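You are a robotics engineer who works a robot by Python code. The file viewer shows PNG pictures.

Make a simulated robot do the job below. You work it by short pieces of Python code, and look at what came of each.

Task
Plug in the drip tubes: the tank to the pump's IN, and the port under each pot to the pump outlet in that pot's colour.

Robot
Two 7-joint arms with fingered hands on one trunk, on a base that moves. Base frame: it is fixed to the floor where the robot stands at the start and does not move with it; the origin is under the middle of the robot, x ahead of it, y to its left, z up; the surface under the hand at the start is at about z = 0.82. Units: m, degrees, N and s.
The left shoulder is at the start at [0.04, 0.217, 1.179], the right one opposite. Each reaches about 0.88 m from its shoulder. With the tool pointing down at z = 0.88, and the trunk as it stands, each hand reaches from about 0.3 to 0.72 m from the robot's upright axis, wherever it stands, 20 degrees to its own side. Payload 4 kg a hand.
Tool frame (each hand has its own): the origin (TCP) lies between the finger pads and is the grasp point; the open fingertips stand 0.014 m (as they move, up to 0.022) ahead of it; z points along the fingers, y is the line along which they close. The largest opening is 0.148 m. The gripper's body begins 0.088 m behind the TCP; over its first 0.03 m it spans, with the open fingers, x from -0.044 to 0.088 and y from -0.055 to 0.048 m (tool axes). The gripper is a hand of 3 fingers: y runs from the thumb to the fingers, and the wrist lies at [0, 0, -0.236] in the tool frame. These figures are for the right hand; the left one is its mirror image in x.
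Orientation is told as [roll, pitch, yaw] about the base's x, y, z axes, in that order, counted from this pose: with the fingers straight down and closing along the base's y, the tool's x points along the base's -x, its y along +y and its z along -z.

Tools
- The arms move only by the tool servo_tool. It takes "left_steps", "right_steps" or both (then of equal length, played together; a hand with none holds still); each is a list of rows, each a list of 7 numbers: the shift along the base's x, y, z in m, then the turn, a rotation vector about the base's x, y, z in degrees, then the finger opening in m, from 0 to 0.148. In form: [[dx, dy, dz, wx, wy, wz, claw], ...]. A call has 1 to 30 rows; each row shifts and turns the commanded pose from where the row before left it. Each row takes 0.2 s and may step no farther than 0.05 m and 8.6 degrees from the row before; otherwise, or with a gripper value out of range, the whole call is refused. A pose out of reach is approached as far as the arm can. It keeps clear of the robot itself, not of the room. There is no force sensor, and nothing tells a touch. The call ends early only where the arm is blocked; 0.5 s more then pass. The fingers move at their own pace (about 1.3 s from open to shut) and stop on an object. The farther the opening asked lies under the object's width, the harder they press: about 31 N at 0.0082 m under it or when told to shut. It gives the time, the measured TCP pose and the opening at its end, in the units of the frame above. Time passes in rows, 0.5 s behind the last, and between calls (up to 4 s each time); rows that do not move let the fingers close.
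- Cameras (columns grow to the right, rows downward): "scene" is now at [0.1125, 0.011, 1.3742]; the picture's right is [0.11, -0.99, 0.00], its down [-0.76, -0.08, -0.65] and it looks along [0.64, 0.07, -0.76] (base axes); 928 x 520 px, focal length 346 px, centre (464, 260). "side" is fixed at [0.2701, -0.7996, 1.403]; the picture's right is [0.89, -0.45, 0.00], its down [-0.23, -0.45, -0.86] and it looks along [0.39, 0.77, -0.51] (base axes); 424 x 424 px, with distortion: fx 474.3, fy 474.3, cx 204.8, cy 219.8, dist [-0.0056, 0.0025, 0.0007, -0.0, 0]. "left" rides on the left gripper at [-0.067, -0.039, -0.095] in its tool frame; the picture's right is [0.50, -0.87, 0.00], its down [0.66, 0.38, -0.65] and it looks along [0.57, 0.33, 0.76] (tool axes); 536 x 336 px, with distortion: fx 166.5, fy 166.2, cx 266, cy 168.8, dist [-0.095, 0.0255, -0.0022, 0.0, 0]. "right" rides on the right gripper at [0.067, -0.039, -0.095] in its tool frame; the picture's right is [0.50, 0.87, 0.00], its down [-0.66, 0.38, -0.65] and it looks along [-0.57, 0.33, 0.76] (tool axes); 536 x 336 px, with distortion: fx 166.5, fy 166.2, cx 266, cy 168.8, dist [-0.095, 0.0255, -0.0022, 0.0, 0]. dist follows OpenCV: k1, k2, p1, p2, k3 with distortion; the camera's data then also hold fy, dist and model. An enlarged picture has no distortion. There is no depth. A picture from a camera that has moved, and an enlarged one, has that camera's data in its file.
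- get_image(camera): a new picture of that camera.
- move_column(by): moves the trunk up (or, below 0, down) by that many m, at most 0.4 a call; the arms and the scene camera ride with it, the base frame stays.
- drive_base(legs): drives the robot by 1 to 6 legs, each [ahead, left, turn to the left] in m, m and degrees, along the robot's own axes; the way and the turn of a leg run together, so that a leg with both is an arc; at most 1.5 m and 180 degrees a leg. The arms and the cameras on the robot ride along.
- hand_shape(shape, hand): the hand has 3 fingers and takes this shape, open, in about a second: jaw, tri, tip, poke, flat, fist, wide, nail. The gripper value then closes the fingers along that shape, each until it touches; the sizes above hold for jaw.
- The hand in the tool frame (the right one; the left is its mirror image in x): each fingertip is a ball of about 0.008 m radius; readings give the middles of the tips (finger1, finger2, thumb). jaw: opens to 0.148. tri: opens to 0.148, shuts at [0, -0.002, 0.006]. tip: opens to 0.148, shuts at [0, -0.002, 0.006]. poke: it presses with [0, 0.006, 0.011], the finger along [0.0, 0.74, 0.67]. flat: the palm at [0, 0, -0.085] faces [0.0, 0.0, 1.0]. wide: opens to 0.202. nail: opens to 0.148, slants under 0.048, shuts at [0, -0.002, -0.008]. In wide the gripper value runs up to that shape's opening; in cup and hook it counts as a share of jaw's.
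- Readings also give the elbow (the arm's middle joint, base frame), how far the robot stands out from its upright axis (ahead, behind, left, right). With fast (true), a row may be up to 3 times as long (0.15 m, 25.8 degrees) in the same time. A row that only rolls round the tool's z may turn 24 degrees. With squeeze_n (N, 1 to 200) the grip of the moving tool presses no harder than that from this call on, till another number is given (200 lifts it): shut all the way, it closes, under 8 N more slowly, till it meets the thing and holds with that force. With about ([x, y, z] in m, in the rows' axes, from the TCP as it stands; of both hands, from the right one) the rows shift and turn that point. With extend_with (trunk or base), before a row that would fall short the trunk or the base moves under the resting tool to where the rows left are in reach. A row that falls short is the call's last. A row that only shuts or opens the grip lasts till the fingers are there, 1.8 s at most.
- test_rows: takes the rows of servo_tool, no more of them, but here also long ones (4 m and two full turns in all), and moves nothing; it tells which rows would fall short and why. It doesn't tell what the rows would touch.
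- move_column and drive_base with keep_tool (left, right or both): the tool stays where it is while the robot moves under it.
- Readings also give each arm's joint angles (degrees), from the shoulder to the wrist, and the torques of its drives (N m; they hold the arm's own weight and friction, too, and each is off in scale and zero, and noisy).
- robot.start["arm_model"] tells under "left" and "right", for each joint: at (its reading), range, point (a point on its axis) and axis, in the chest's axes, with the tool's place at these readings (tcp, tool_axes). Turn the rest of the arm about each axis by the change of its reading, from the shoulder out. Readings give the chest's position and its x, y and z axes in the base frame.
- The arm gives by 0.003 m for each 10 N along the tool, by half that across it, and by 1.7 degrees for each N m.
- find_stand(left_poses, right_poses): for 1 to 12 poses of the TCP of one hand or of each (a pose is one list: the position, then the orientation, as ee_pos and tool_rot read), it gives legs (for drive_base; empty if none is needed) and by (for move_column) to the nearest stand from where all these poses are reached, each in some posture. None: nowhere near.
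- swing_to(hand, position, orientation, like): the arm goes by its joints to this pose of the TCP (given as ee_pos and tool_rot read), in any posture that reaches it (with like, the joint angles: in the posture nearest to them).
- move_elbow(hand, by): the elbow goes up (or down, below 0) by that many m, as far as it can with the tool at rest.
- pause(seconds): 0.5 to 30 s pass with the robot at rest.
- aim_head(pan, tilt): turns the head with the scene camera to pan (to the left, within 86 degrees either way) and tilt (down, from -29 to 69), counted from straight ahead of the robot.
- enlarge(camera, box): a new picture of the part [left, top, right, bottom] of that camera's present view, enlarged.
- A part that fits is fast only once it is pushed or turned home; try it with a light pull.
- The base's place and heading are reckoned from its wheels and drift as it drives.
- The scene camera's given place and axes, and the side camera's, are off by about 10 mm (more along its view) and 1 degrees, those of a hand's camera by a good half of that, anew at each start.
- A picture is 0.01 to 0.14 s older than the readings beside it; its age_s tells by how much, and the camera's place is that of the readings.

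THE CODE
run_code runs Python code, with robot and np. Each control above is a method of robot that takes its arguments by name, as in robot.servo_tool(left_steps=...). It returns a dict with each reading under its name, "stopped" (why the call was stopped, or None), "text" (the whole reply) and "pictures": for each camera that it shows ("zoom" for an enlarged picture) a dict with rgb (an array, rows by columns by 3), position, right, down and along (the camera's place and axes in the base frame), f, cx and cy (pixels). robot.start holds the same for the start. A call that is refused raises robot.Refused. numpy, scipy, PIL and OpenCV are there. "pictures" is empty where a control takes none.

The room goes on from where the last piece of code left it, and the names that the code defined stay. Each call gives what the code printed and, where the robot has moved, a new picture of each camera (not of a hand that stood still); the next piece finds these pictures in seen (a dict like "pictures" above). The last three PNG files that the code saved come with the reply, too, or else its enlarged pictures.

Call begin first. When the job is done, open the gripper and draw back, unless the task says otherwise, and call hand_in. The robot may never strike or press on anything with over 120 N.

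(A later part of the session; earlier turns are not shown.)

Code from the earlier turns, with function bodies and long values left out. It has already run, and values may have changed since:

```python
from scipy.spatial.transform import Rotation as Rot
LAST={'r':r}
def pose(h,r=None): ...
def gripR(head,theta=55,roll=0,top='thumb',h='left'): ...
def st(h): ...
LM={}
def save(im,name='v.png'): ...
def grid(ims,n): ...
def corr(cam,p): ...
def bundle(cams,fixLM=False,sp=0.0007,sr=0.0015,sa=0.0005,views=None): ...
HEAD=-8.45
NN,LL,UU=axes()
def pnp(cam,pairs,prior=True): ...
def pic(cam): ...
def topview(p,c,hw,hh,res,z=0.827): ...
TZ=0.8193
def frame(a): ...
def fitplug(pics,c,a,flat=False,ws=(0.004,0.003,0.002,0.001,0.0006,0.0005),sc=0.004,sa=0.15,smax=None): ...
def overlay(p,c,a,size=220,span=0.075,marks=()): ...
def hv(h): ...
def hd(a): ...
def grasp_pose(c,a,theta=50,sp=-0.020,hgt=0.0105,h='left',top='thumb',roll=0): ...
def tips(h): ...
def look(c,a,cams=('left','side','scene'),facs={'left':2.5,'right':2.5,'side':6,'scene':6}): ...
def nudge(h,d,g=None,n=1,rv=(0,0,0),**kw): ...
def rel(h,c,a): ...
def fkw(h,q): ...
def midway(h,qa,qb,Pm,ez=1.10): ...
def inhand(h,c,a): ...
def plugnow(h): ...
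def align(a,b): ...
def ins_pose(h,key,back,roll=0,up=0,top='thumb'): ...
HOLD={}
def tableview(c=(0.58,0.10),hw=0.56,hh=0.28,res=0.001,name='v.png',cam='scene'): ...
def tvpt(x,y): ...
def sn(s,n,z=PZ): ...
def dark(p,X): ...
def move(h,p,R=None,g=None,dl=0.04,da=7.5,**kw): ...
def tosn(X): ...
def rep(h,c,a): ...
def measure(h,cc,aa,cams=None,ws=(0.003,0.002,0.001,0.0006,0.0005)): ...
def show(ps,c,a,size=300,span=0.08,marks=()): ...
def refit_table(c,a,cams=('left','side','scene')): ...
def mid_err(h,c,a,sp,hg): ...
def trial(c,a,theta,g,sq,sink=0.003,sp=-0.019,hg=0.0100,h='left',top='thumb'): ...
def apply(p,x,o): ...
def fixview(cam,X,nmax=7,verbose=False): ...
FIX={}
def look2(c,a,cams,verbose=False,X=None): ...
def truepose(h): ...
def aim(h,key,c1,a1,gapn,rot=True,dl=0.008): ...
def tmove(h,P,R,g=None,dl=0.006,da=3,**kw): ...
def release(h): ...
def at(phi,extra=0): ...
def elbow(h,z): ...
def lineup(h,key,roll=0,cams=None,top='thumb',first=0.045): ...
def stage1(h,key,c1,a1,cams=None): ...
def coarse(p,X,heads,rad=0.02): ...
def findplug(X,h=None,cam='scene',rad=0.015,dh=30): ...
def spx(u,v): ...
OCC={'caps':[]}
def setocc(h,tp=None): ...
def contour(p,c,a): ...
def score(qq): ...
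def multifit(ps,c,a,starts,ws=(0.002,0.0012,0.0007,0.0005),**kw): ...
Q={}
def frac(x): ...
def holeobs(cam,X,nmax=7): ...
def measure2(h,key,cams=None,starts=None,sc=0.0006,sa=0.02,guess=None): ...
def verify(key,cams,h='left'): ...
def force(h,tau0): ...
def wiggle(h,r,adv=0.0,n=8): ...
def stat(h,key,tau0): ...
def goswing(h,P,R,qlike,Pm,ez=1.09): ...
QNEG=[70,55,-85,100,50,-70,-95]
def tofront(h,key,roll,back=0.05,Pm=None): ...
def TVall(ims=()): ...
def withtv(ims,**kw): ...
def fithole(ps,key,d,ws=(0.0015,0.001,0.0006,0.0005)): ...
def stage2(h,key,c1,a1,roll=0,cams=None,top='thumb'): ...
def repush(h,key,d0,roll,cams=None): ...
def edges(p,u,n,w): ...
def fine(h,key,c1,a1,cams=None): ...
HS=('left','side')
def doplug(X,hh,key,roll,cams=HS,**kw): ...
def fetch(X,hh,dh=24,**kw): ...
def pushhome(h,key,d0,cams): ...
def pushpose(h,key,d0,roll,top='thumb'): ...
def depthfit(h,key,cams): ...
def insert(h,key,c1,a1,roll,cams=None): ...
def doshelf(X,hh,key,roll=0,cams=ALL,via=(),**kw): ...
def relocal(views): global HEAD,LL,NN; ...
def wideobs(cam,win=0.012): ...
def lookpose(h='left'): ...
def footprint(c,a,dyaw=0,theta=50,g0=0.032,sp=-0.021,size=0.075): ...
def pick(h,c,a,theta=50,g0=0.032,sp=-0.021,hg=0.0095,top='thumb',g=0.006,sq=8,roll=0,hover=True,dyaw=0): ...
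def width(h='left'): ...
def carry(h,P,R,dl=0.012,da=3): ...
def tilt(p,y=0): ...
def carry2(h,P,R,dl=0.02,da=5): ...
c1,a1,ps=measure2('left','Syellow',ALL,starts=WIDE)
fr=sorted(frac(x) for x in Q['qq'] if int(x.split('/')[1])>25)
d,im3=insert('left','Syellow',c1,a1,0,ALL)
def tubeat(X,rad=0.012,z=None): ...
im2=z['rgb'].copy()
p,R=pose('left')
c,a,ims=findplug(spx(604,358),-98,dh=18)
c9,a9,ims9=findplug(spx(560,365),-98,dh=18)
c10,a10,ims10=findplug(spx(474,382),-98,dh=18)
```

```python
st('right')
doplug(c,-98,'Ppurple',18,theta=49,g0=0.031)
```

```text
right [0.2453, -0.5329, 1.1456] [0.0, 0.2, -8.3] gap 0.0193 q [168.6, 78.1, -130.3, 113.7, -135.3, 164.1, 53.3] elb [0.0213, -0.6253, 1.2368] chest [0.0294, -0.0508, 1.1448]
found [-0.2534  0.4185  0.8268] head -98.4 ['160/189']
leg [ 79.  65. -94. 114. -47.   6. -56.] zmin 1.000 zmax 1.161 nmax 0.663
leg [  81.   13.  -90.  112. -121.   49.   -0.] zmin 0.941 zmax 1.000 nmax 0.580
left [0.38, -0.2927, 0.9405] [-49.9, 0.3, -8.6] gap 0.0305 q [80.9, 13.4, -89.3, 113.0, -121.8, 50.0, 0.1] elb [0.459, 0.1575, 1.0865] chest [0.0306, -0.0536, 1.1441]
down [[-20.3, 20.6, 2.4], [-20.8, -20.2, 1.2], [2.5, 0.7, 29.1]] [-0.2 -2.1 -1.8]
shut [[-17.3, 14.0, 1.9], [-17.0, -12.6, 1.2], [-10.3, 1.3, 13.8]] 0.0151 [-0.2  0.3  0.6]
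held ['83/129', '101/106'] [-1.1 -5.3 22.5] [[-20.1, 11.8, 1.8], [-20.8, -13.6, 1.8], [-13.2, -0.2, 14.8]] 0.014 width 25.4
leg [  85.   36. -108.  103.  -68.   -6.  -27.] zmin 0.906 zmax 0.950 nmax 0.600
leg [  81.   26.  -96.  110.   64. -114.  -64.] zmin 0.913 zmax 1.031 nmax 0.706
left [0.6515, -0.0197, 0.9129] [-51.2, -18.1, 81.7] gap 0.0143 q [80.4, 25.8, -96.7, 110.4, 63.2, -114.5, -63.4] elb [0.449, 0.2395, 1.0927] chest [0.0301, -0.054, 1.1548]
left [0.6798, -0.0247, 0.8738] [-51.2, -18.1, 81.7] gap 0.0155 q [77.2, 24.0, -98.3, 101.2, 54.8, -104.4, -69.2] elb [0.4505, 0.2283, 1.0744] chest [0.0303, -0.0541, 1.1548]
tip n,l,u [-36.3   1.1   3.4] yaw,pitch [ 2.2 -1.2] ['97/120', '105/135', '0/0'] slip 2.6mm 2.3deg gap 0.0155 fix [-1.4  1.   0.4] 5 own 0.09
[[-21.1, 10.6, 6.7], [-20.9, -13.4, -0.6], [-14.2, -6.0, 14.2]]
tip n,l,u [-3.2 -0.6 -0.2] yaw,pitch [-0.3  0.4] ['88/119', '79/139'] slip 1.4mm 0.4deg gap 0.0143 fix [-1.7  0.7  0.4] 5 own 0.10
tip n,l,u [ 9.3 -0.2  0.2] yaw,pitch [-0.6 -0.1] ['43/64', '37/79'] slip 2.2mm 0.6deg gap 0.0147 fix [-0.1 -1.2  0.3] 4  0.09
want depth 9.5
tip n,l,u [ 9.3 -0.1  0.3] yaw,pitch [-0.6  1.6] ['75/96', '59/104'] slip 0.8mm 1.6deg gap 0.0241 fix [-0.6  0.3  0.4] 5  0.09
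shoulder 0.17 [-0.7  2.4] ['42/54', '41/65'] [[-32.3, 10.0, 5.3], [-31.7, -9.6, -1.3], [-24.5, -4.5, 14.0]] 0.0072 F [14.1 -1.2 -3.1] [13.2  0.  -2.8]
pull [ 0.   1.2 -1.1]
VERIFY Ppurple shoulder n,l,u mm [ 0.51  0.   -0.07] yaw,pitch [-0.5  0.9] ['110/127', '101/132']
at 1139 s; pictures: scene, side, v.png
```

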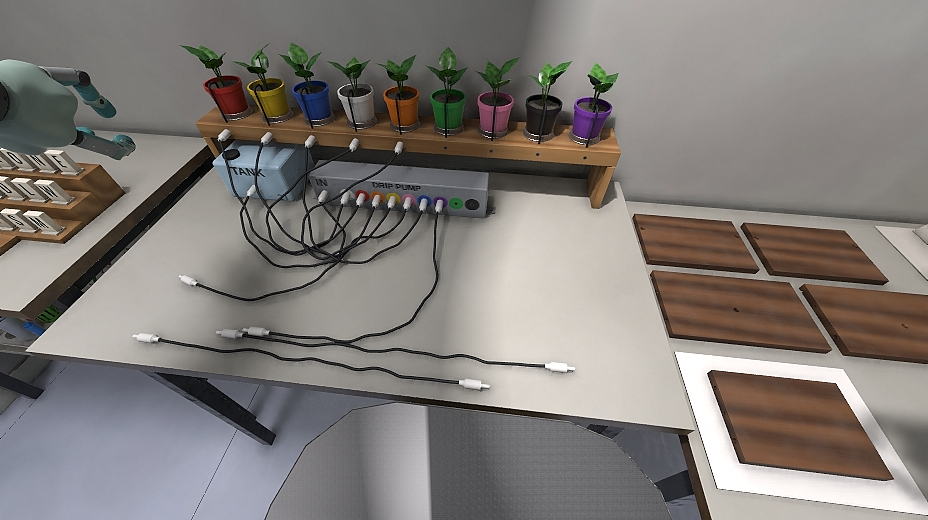

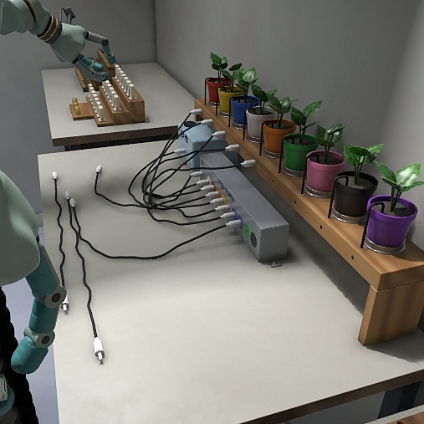

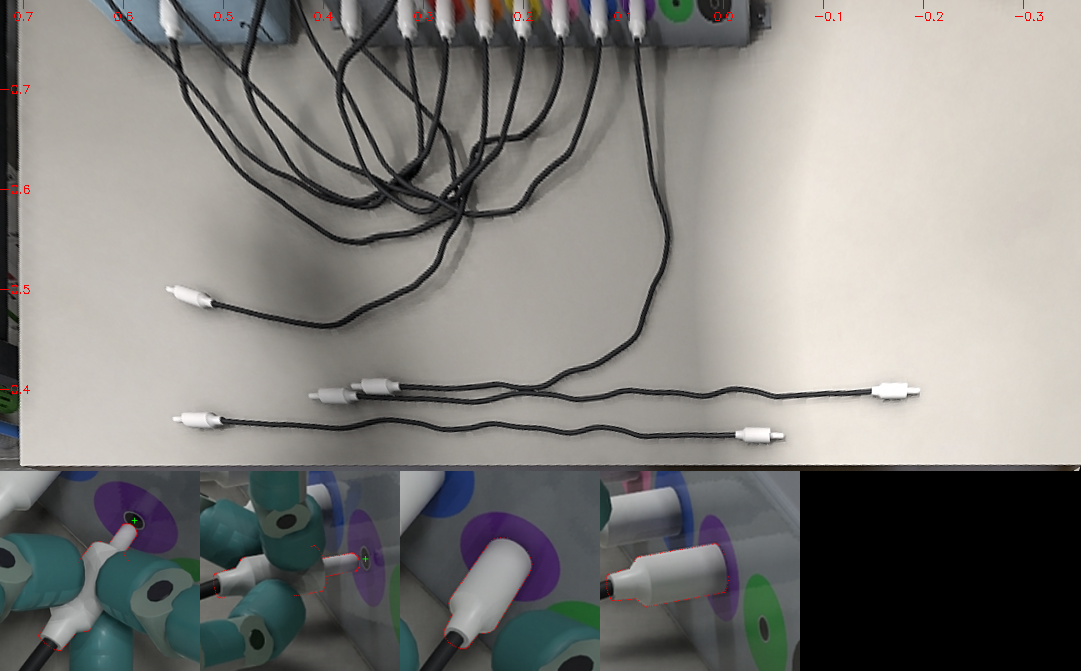

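```python
ims=fetch(c9,-98,theta=49,g0=0.031)
p,R=pose('left')
carry('left',sn(-0.30,0.392,0.885),R,dl=0.012)
c1,a1,im2=tofront('left','Pgreen',18,Pm=sn(-0.12,0.58,0.95));save(grid(ims+im2[:2],5));LAST['ca']=(c1,a1)
fr=sorted(frac(x) for x in Q['qq'] if int(x.split('/')[1])>25)
if len(fr)<2 or fr[-2]<0.5: raise RuntimeError('first fit doubtful')
d,im3=insert('left','Pgreen',c1,a1,18,HS)
lookpose();TVall(im3)
```

```text
found [-0.1815  0.3985  0.8268] head -97.8 ['154/198']
leg [ 73.  69. -89. 114. -48.   6. -57.] zmin 1.000 zmax 1.164 nmax 0.655
leg [  79.   25.  -90.  124. -124.   49.    0.] zmin 0.941 zmax 1.000 nmax 0.580
left [0.3707, -0.2204, 0.9395] [-49.9, 0.2, -7.8] gap 0.0294 q [78.6, 25.0, -88.4, 125.1, -125.0, 51.6, 0.9] elb [0.4495, 0.2359, 1.0838] chest [0.0304, -0.054, 1.1498]
down [[-22.2, 19.6, 0.9], [-21.2, -20.5, 2.3], [1.4, -0.6, 25.2]] [ 0.2  0.8 -1.7]
shut [[-17.9, 13.5, 1.9], [-17.1, -13.0, 3.0], [-9.8, 0.3, 13.1]] 0.014 [-0.2  1.1  0.5]
held ['52/124', '105/105'] [ 0.3 -5.9 21.5] [[-20.1, 13.3, 1.5], [-19.6, -12.8, 1.6], [-12.4, 0.1, 13.1]] 0.0141 width 26.1
widths [np.float64(26.1), np.float64(26.1), np.float64(26.1)]
leg [  83.   32. -108.  102.  -71.   -6.  -25.] zmin 0.903 zmax 0.950 nmax 0.580
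leg [  80.   21.  -96.  107.   65. -116.  -62.] zmin 0.913 zmax 1.034 nmax 0.703
Traceback (most recent call last):
  File "code127", line 4, in <module>
    c1,a1,im2=tofront('left','Pgreen',18,Pm=sn(-0.12,0.58,0.95));save(grid(ims+im2[:2],5));LAST['ca']=(c1,a1)
              ~~~~~~~^^^^^^^^^^^^^^^^^^^^^^^^^^^^^^^^^^^^^^^^^^^
  File "code72", line 9, in tofront
    goswing(h,Pi-0.03*NN+0.04*UU,Ri,QNEG,Pm if Pm is not None else sn(0.5*(p@LL+Pi@LL),0.60,0.95))
    ~~~~~~~^^^^^^^^^^^^^^^^^^^^^^^^^^^^^^^^^^^^^^^^^^^^^^^^^^^^^^^^^^^^^^^^^^^^^^^^^^^^^^^^^^^^^^^
  File "code69", line 12, in goswing
    pm,Rm,_=fkw(h,qm);swing(h,pm,Rm,qm)
                      ~~~~~^^^^^^^^^^^^
  File "code13", line 3, in swing
    r=upd(robot.swing_to(hand=h,position=[float(x) for x in p],orientation=[float(x) for x in R2rpy(R)],like=[float(x) for x in like]))
          ~~~~~~~~~~~~~~^^^^^^^^^^^^^^^^^^^^^^^^^^^^^^^^^^^^^^^^^^^^^^^^^^^^^^^^^^^^^^^^^^^^^^^^^^^^^^^^^^^^^^^^^^^^^^^^^^^^^^^^^^^^^^
Refused: it found no way there; nothing moved
at 1163 s; pictures: scene, left, side, v.png
```

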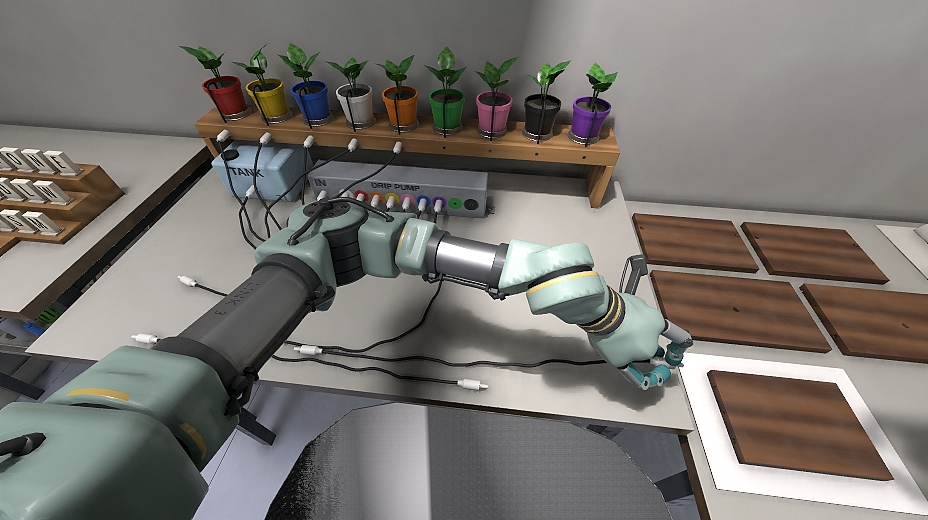

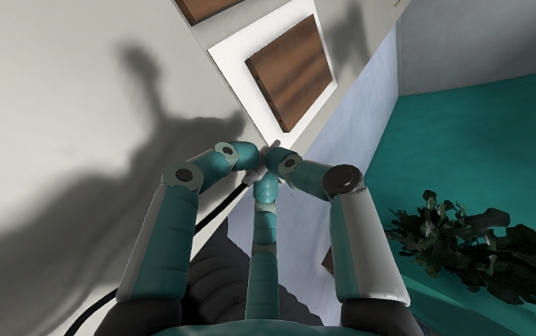

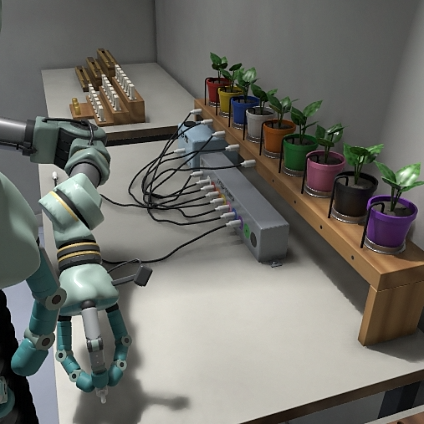

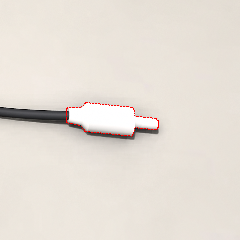

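```python
p,R=pose('left')
carry('left',sn(-0.23,0.47,0.91),gripR(-92,49),dl=0.015);st('left')
c1,a1,im2=tofront('left','Pgreen',18);save(grid(im2[:2],5));LAST['ca']=(c1,a1)
fr=sorted(frac(x) for x in Q['qq'] if int(x.split('/')[1])>25)
if len(fr)<2 or fr[-2]<0.5: raise RuntimeError('first fit doubtful')
d,im3=insert('left','Pgreen',c1,a1,18,HS)
lookpose();TVall(im3)
```

```text
widths [np.float64(26.1), np.float64(26.1)]
left [0.4307, -0.296, 0.9094] [-48.7, -0.1, -1.8] gap 0.0155 q [74.7, 13.4, -87.4, 105.8, -127.2, 52.1, -2.4] elb [0.4527, 0.161, 1.0585] chest [0.0306, -0.0558, 1.1534]
leg [  83.   34. -107.  101.  -68.   -6.  -28.] zmin 0.913 zmax 0.950 nmax 0.600
leg [  80.   21.  -96.  107.   65. -117.  -62.] zmin 0.913 zmax 1.030 nmax 0.708
left [0.6458, -0.0561, 0.9125] [-51.0, -17.9, 81.8] gap 0.015 q [81.0, 20.3, -96.5, 107.4, 66.4, -117.7, -60.4] elb [0.4523, 0.2038, 1.0929] chest [0.0318, -0.055, 1.1515]
left [0.6749, -0.0589, 0.8739] [-51.5, -18.0, 81.3] gap 0.0136 q [77.7, 19.0, -98.6, 98.6, 56.5, -106.5, -67.3] elb [0.4533, 0.1988, 1.0726] chest [0.0318, -0.055, 1.1515]
tip n,l,u [-35.3   0.4   3.6] yaw,pitch [ 0.5 -1.9] ['92/120', '98/135', '0/0'] slip 2.6mm 2.2deg gap 0.0136 fix [-0.7 -1.6  0.6] 5 own 0.06
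[[-20.8, 11.0, 7.0], [-22.1, -12.8, -1.1], [-15.2, -5.2, 14.7]]
tip n,l,u [-2.8  4.3 -2.9] yaw,pitch [1.4 0.5] ['21/121', '88/133'] slip 2.0mm 1.3deg gap 0.0146 fix [-1.   0.9 -0.1] 4 own 0.05
tip n,l,u [-2.3  5.5 -3.7] yaw,pitch [ 2.8 -0.6] ['20/122', '87/131'] slip 1.1mm 1.8deg gap 0.0146 fix [-1.1  0.9  0.2] 4 own 0.04
Traceback (most recent call last):
  File "code128", line 6, in <module>
    d,im3=insert('left','Pgreen',c1,a1,18,HS)
          ~~~~~~^^^^^^^^^^^^^^^^^^^^^^^^^^^^^
  File "code90", line 3, in insert
    c1,a1,ims=fine(h,key,c1,a1,cams)
              ~~~~^^^^^^^^^^^^^^^^^^
  File "code78", line 24, in fine
    save(grid(show(ps,c1,a1,330,0.065,[LM[key]]),3));raise RuntimeError('doubtful fit')
                                                     ^^^^^^^^^^^^^^^^^^^^^^^^^^^^^^^^^^
RuntimeError: doubtful fit
at 1176 s; pictures: scene, left, side, v.png
```

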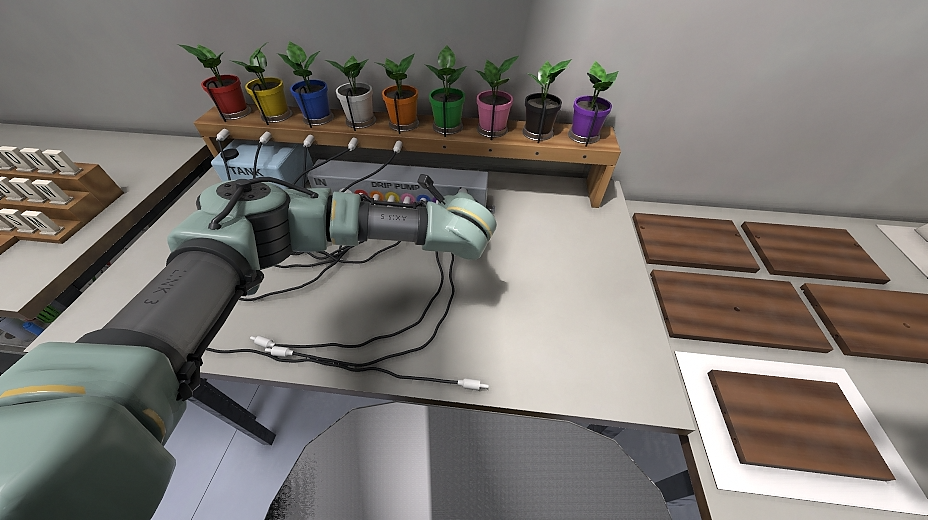

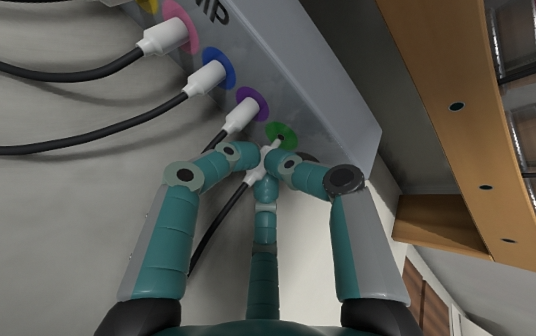

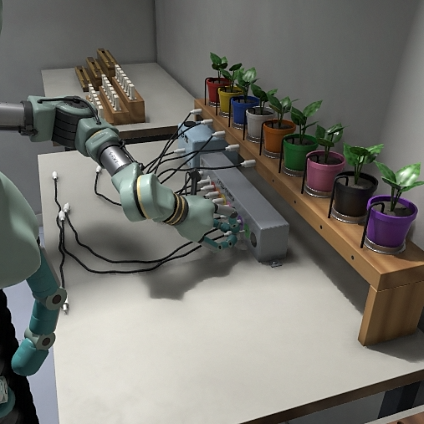

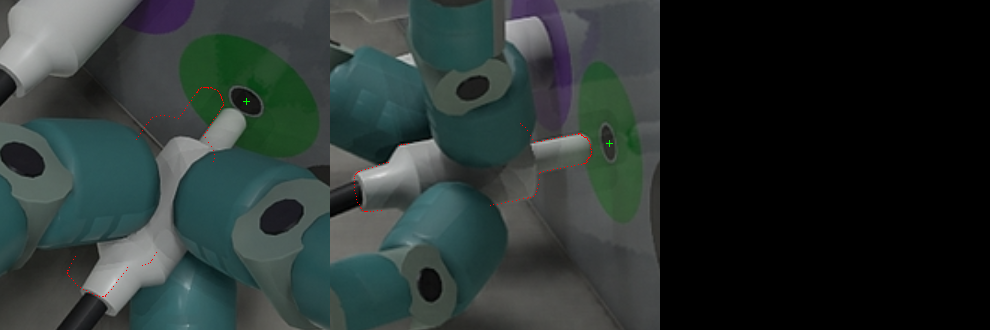

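```python
key='Pgreen'
c1,a1,ps=measure2('left',key,HS,guess=(LM[key]-0.018*NN,NN),starts=[(0,0,0),(-1.5,0,0),(1.5,0,0),(0,1.5,2),(0,-1.5,-2)])
print(rel('left',c1,a1));st('left')
save(grid(show(ps,c1,a1,330,0.065,[LM[key]]),2))
```

```text
tip n,l,u [-4.4 -0.  -0.1] yaw,pitch [-0.1  1.5] ['105/121', '83/141'] slip 2.0mm 1.6deg gap 0.0146 fix [-1.2  1.   0.7] 4 own 0.14
[[-20.0, 11.5, 6.2], [-21.4, -12.4, -1.8], [-14.1, -4.7, 13.8]]
left [0.7059, -0.0631, 0.8674] [-53.5, -17.9, 81.6] gap 0.0146 q [77.4, 17.7, -99.2, 91.5, 50.9, -98.5, -71.9] elb [0.4544, 0.1886, 1.0693] chest [0.0319, -0.055, 1.1515]
at 1176 s; pictures: v.png
```

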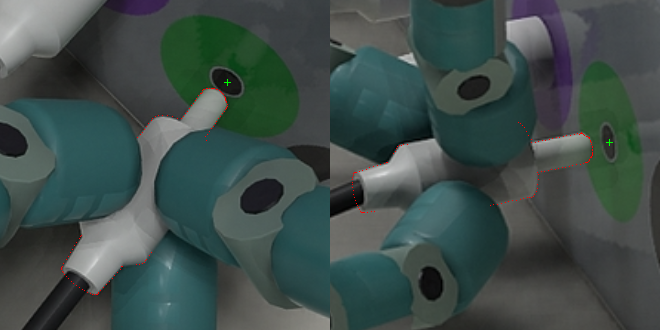

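```python
d,im3=insert('left','Pgreen',c1,a1,18,HS)
lookpose();TVall(im3)
```

```text
tip n,l,u [-4.1  0.3  0.1] yaw,pitch [ 0.2 -0.6] ['101/119', '73/130'] slip 2.4mm 0.7deg gap 0.0143 fix [-1.8 -0.3  1.3] 4 own 0.09
tip n,l,u [ 8.5  0.6 -0.5] yaw,pitch [-1.   0.1] ['37/63', '36/75'] slip 2.3mm 1.4deg gap 0.0142 fix [-2.7 -0.5 -0.7] 2  0.27
want depth 9.5
tip n,l,u [ 9.4 -0.   0.1] yaw,pitch [-1.2  1.4] ['77/94', '64/105'] slip 1.5mm 1.9deg gap 0.0239 fix [-0.5  0.5 -0.5] 3  0.05
shoulder 0.39 [-0.3  1.6] ['40/56', '50/66'] [[-31.9, 9.3, 3.0], [-31.9, -9.5, -2.8], [-24.8, -4.8, 13.5]] 0.007 F [11.3 -0.7 -1.4] [ 9.3  0.6 -0.9]
pull [-2.9  0.   0.3]
VERIFY Pgreen shoulder n,l,u mm [ 0.73  0.04 -0.01] yaw,pitch [0.2 0.3] ['113/129', '104/131']
at 1198 s; pictures: scene, left, side, v.png
```

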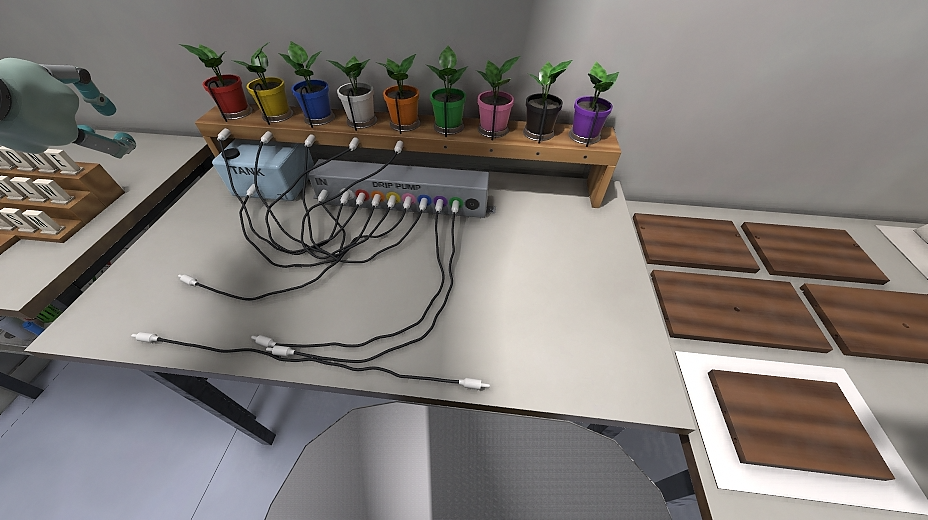

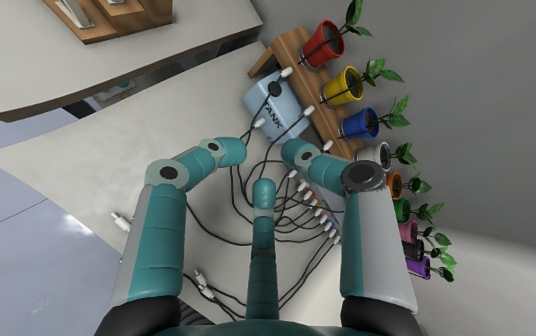

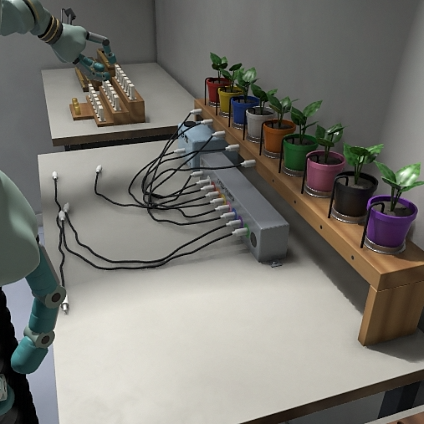

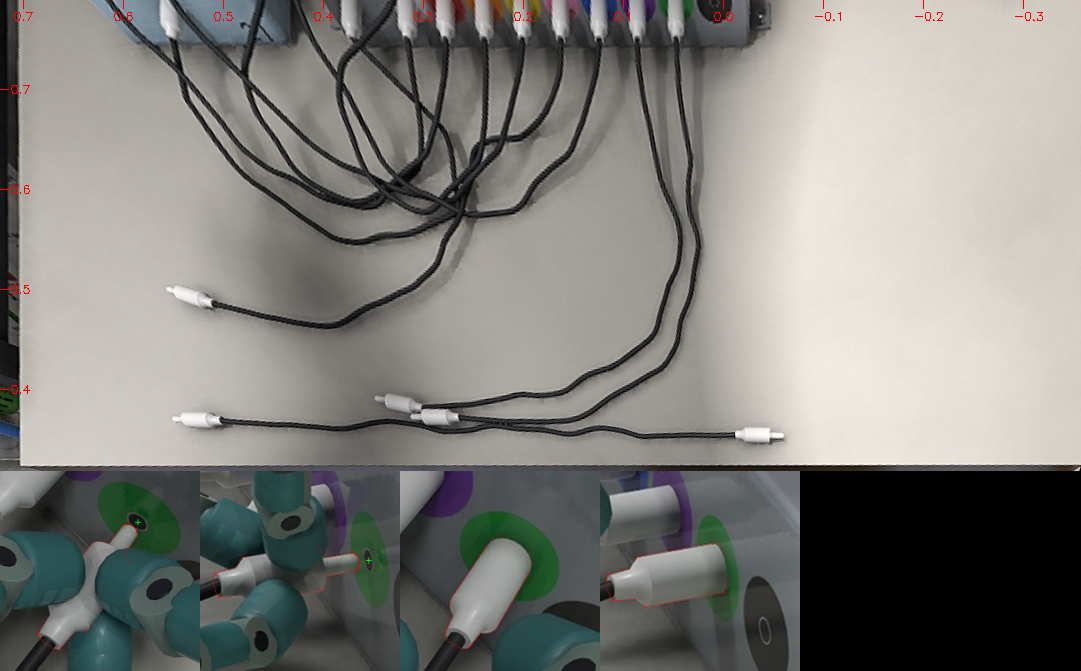

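```python
ims=fetch(c10,-100,theta=49,g0=0.031)
p,R=pose('left');print(tosn(p))
R2=gripR(-85,49)
carry('left',sn(-0.055,0.43,0.875),R2,dl=0.012)
move('left',sn(-0.065,0.44,TZ+0.021),R2,dl=0.008)
print(np.round(np.array(tips('left'))[:,2]-TZ,4))
nudge('left',[0,0,0.002],g=0.028);nudge('left',[0,0,0],n=2);nudge('left',[0,0,0.08],n=3)
goswing('left',sn(0.25,0.55,1.0),gripR(0,48),QNEG,sn(0.10,0.56,0.98))
lookpose();TVall(ims)
```

```text
found [-0.046   0.354   0.8268] head -100.2 ['192/232']
leg [ 67.  76. -82. 114. -40.   6. -64.] zmin 1.000 zmax 1.155 nmax 0.643
leg [  75.   50.  -87.  139. -110.   49.  -19.] zmin 0.941 zmax 1.000 nmax 0.580
left [0.3473, -0.0775, 0.9402] [-49.9, 0.2, -10.3] gap 0.0311 q [73.7, 50.0, -85.3, 139.3, -112.0, 50.1, -18.3] elb [0.3791, 0.3796, 1.0895] chest [0.0291, -0.0529, 1.1572]
down [[-22.7, 20.7, 2.7], [-21.5, -19.3, 2.2], [1.1, 0.5, 28.0]] [ 0.4  1.3 -1.5]
shut [[-17.3, 11.1, 4.0], [-17.3, -14.5, 3.0], [-10.1, -1.0, 16.6]] 0.0154 [-0.1  3.   1.3]
held ['67/153', '39/74'] [ 0.1 -5.9 20.1] [[-16.0, 14.6, 3.5], [-20.4, -10.5, 5.5], [-6.5, 1.5, 14.6]] 0.0155 width 25.6
[-0.021   0.3559  0.883 ]
widths [np.float64(25.3), np.float64(25.5)]
[0.0159 0.0176 0.0301]
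leg [  78.   66. -100.  119.  -61.   -6.  -40.] zmin 0.926 zmax 0.980 nmax 0.560
leg [  68.   61.  -61.  136.   80. -114.  -69.] zmin 0.980 zmax 1.091 nmax 0.638
left [0.5803, 0.1677, 0.999] [-47.9, 0.0, 89.9] gap 0.028 q [69.5, 60.6, -62.7, 136.5, 79.6, -113.6, -68.2] elb [0.3371, 0.4293, 1.0953] chest [0.0295, -0.0525, 1.1516]
at 1232 s; pictures: scene, side, v.png
```

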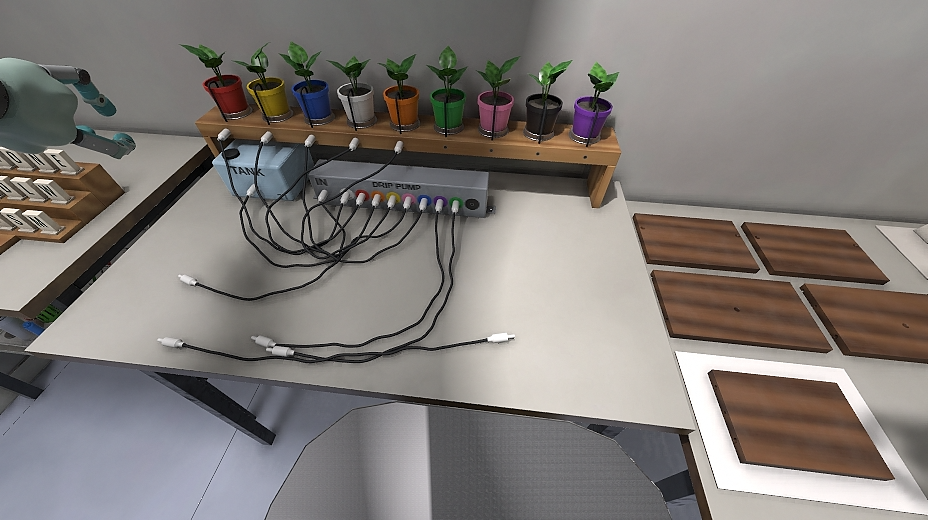

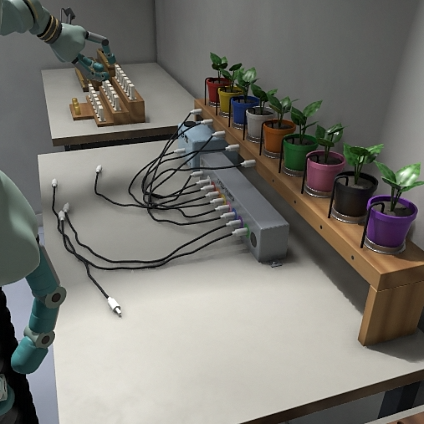

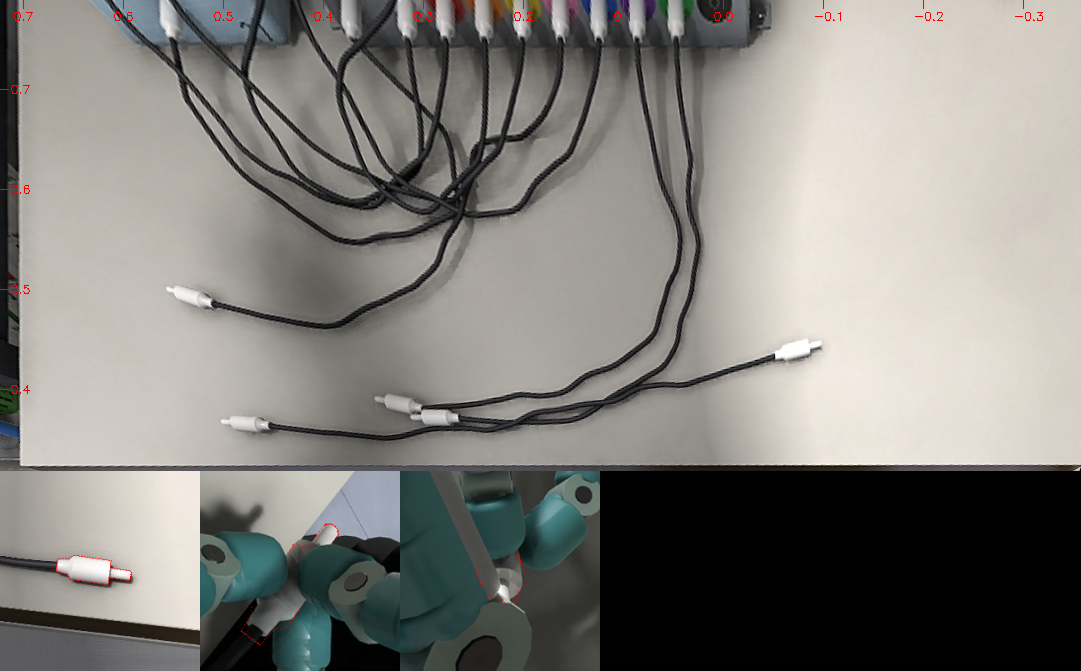

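```python
ims=fetch(spx(170,343),78,theta=49,g0=0.031)
carry('left',sn(0.42,0.42,0.98),gripR(60,49),dl=0.02,da=5)
carry('left',sn(0.22,0.50,1.06),gripR(15,49),dl=0.025,da=6)
carry('left',sn(-0.07,0.60,1.02),gripR(HEAD,49),dl=0.025,da=6);st('left')
c1,a1,im2=tofront('left','Pblack',18);save(grid(ims+im2[:2],5));LAST['ca']=(c1,a1)
fr=sorted(frac(x) for x in Q['qq'] if int(x.split('/')[1])>25)
if len(fr)<2 or fr[-2]<0.5: raise RuntimeError('first fit doubtful')
d,im3=insert('left','Pblack',c1,a1,18,HS)
lookpose();TVall(im3)
```

```text
found [0.4866 0.3662 0.8268] head 76.9 ['127/174']
left [0.4313, 0.409, 0.9601] [-49.8, -0.3, 166.7] gap 0.0316 q [116.4, 72.5, -129.4, 137.3, 128.7, -160.4, 35.6] elb [0.2711, 0.4781, 1.1885] chest [0.03, -0.0519, 1.1464]
down [[-20.9, 20.3, 3.3], [-21.5, -20.1, 2.4], [1.4, 0.8, 28.9]] [-1.9 -0.4  2.6]
shut [[-17.5, 14.3, 4.3], [-17.8, -10.9, 4.7], [-10.5, 1.6, 16.5]] 0.016 [-1.7  0.6  2.2]
held ['88/126', '4/22'] [-0.6 -5.5 24.3] [[-22.1, 12.6, 3.6], [-21.6, -13.1, 4.6], [-14.6, -0.6, 16.6]] 0.0144 width 25.7
widths [np.float64(26.7), np.float64(26.7)]
SHORT by 0.0280 m 5.7 deg ['left hand out of reach, approached as far as the arm can: row 2 (row 2: joint 4 at its end (1 is at the shoulder); short by 0.009 m and 2.0 degrees)']
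Traceback (most recent call last):
  File "code132", line 3, in <module>
    carry('left',sn(0.22,0.50,1.06),gripR(15,49),dl=0.025,da=6)
    ~~~~~^^^^^^^^^^^^^^^^^^^^^^^^^^^^^^^^^^^^^^^^^^^^^^^^^^^^^^
  File "code96", line 7, in carry
    move(h,p0+(P-p0)*i/n,Rot.from_rotvec(rv*i/n).as_matrix()@Ra,dl=dl,da=da);ws.append(width(h))
    ~~~~^^^^^^^^^^^^^^^^^^^^^^^^^^^^^^^^^^^^^^^^^^^^^^^^^^^^^^^^^^^^^^^^^^^^
  File "code29", line 12, in move
    print('SHORT by %.4f m %.1f deg'%(e,ea),[l for l in r['text'].split('\n') if 'short' in l or 'limit' in l]);raise RuntimeError('short')
                                                                                                                ^^^^^^^^^^^^^^^^^^^^^^^^^^^
RuntimeError: short
at 1253 s; pictures: scene, left, side, v.png
```

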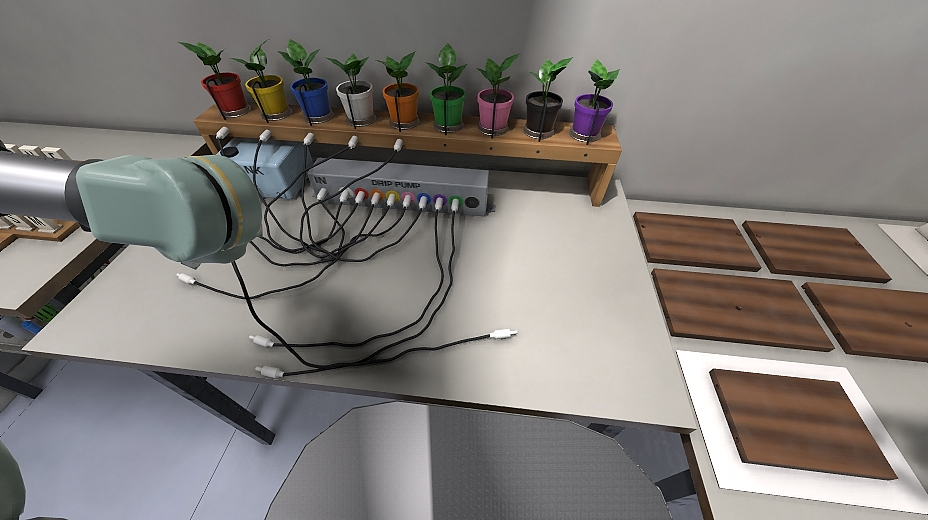

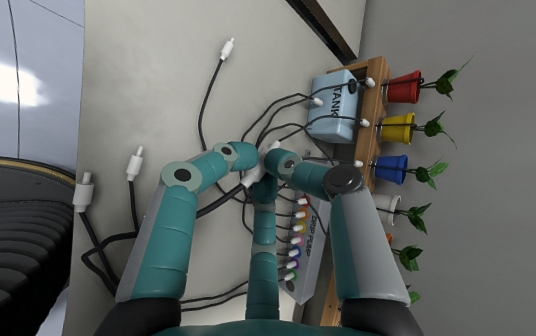

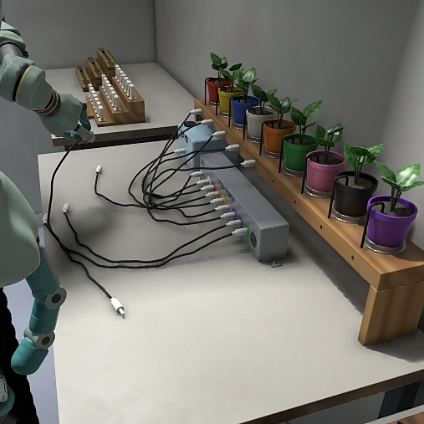

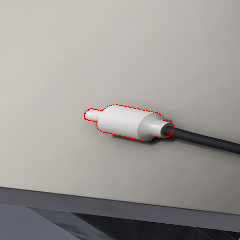

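```python
st('left');print(tosn(pose('left')[0]),width('left'))
p=robot.enlarge(camera='scene',box=[235,290,445,400])['pictures']['zoom']
save(p['rgb'],'a.png')
p=robot.enlarge(camera='side',box=[25,180,135,290])['pictures']['zoom']
p2=robot.enlarge(camera='left',box=[40,150,240,336])['pictures']['zoom']
save(grid([p['rgb'],p2['rgb']],2),'b.png')
print(tosn(spx(269,372)))
```

```text
left [0.498, 0.2747, 1.0106] [-48.9, 0.1, 133.0] gap 0.0153 q [113.1, 59.7, -113.6, 144.2, 116.4, -146.6, 8.4] elb [0.333, 0.4264, 1.2176] chest [0.0298, -0.0528, 1.1466]
[0.3446 0.4525 1.0106] 26.7
[0.2864 0.3346 0.8268]
at 1258 s; pictures: a.png, b.png
```

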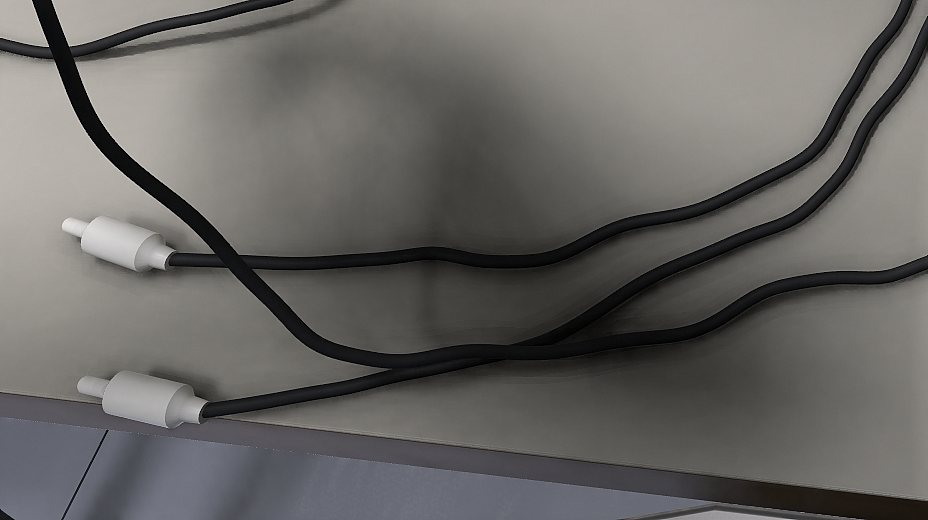

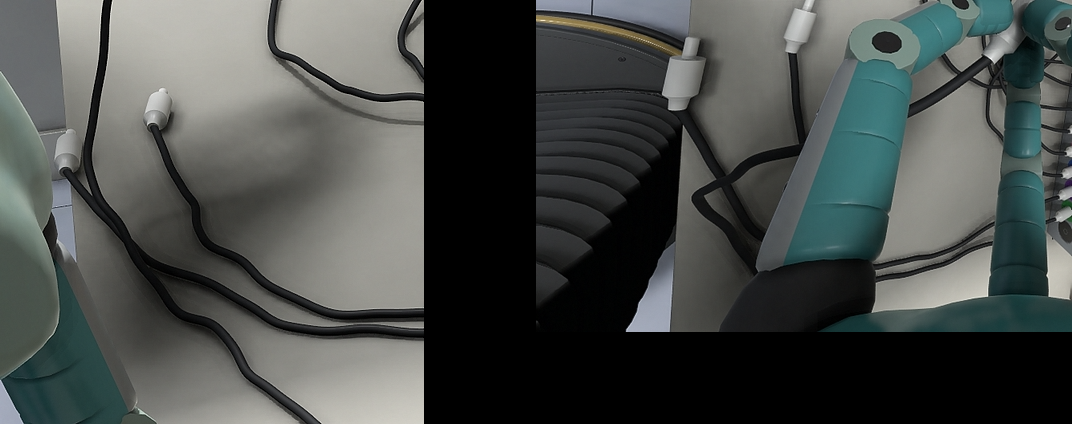

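```python
p,R=pose('left')
carry('left',sn(0.34,0.58,1.05),gripR(30,49),dl=0.012,da=4)
carry('left',sn(0.22,0.64,1.08),gripR(5,49),dl=0.02,da=5)
st('left')
p=robot.enlarge(camera='scene',box=[235,270,535,420])['pictures']['zoom']
save(p['rgb'],'a.png')
```

```text
widths [np.float64(26.7), np.float64(26.3), np.float64(26.9)]
widths [np.float64(26.9), np.float64(26.9), np.float64(26.9)]
left [0.6643, 0.1254, 1.0809] [-48.7, -0.3, 95.0] gap 0.0145 q [96.3, 48.1, -80.9, 115.9, 87.7, -111.3, -66.8] elb [0.3958, 0.3689, 1.1816] chest [0.0316, -0.0532, 1.1477]
at 1267 s; pictures: scene, left, side, a.png
```

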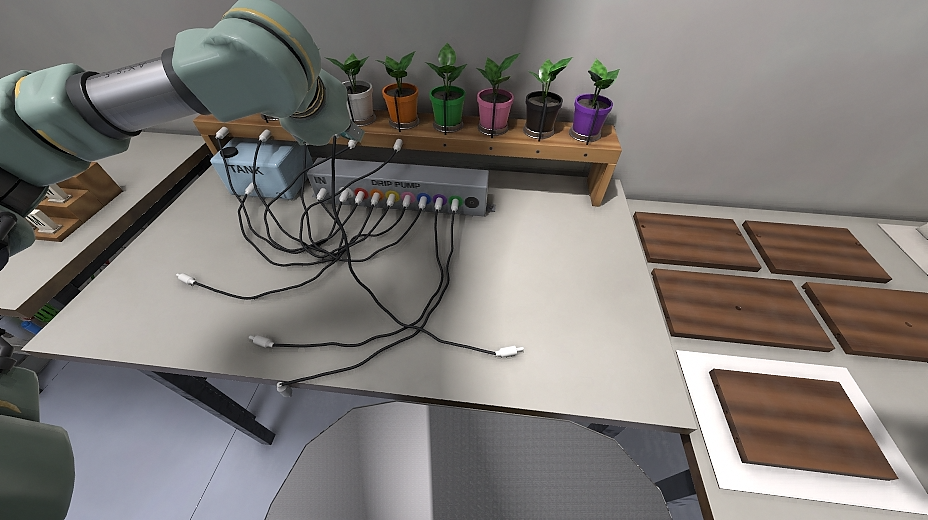

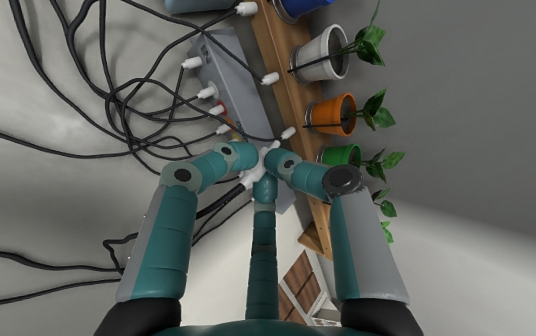

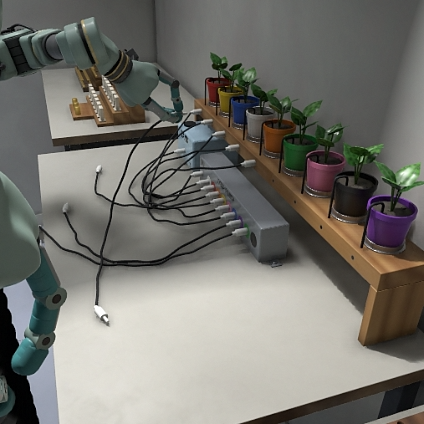

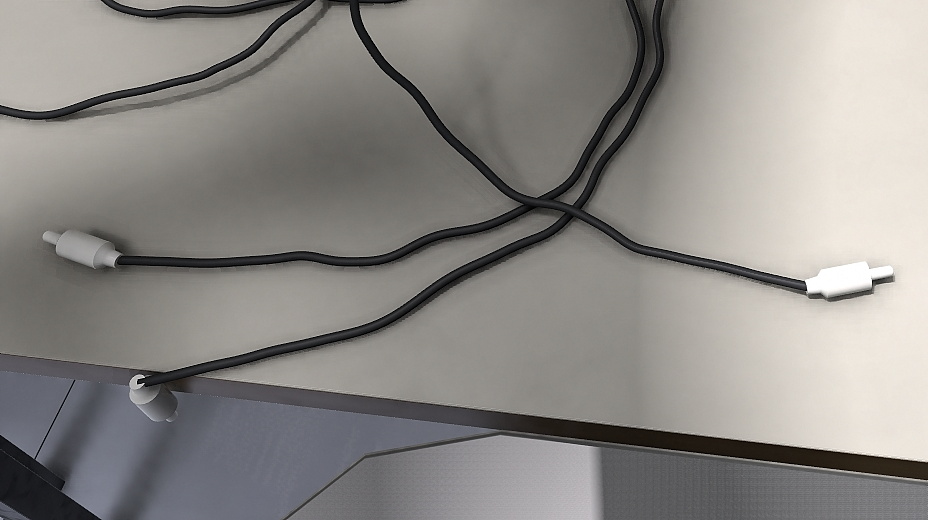

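```python
carry('left',sn(0.05,0.65,1.07),gripR(HEAD,49),dl=0.025,da=6)
carry('left',sn(-0.08,0.66,1.00),gripR(HEAD,49),dl=0.025,da=6);st('left')
c1,a1,im2=tofront('left','Pblack',18);save(grid(im2[:2],5));LAST['ca']=(c1,a1)
fr=sorted(frac(x) for x in Q['qq'] if int(x.split('/')[1])>25)
if len(fr)<2 or fr[-2]<0.5: raise RuntimeError('first fit doubtful')
d,im3=insert('left','Pblack',c1,a1,18,HS)
lookpose();TVall(im3)
```

```text
widths [np.float64(26.7), np.float64(25.0), np.float64(23.7)]
widths [np.float64(23.7), np.float64(23.7), np.float64(23.7)]
left [0.6418, -0.1747, 0.999] [-48.9, 0.0, 81.6] gap 0.0155 q [88.1, 8.9, -86.7, 97.1, 75.1, -110.3, -58.1] elb [0.4617, 0.1308, 1.1408] chest [0.0307, -0.0528, 1.152]
left [0.6718, -0.0943, 0.8718] [-51.1, -18.1, 81.2] gap 0.0154 q [79.0, 13.3, -100.3, 94.0, 59.0, -106.7, -65.4] elb [0.4547, 0.1616, 1.0762] chest [0.0307, -0.0527, 1.152]
tip n,l,u [-33.4   0.1   6.5] yaw,pitch [-3.5  9.4] ['48/125', '95/135', '0/0'] slip 3.7mm 10.1deg gap 0.0154 fix [-1.2  0.1 -0.1] 4 own 0.06
[[-20.7, 8.6, 10.1], [-20.2, -13.9, 2.5], [-13.3, -5.5, 15.0]]
Traceback (most recent call last):
  File "code135", line 5, in <module>
    if len(fr)<2 or fr[-2]<0.5: raise RuntimeError('first fit doubtful')
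                                ^^^^^^^^^^^^^^^^^^^^^^^^^^^^^^^^^^^^^^^^
RuntimeError: first fit doubtful
at 1282 s; pictures: scene, left, side, v.png
```

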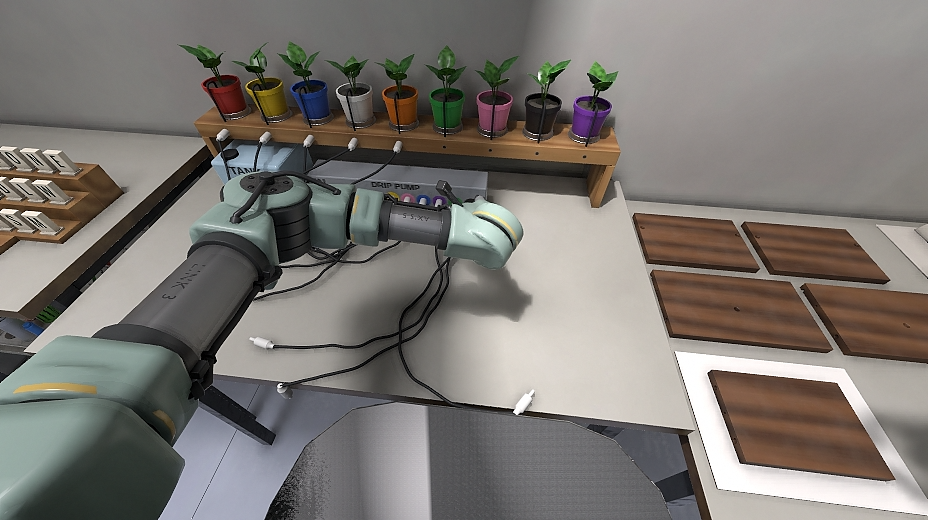

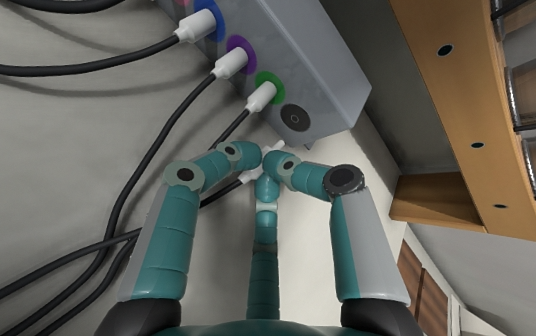

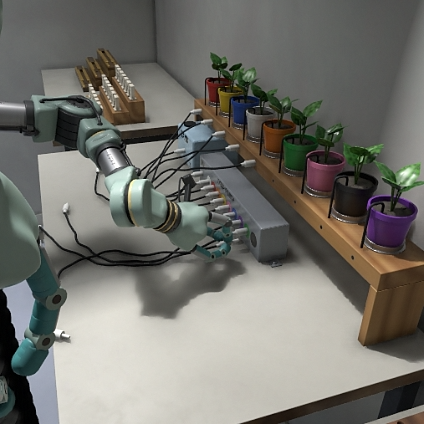

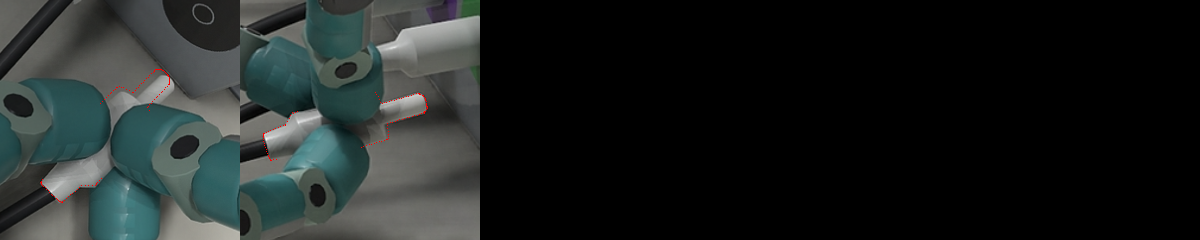

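```python
key='Pblack';c0,a0=LAST['ca'];best=None
for dl,dy in ((-0.001,-4),(-0.002,-2),(0,-6),(-0.002,-7),(0.001,-4)):
    a_=Rot.from_rotvec([0,0,np.radians(dy)]).apply(a0)
    c1,a1,ps=measure2('left',key,HS,guess=(c0+dl*LL,a_),starts=[(0,0,0),(0,1,2)])
    sc=min(frac(x) for x in Q['qq'])
    if best is None or sc>best[0]: best=(sc,c1,a1,ps,HOLD['left'],FIX['left'])
    if sc>0.62: break
sc,c1,a1,ps,HOLD['left'],FIX['left']=best
print(rel('left',c1,a1),width('left'))
save(grid(show(ps,c1,a1,330,0.065,[LM[key]]),2))
```

```text
tip n,l,u [-34.2  -1.9   7.8] yaw,pitch [-6.4 11.6] ['97/124', '91/137'] slip 1.0mm 2.7deg gap 0.0154 fix [-1.1  0.2  0.5] 4 own 0.16
[[-20.3, 8.9, 10.0], [-19.0, -13.4, 2.2], [-12.0, -4.8, 14.5]] 23.7
at 1282 s; pictures: v.png
```

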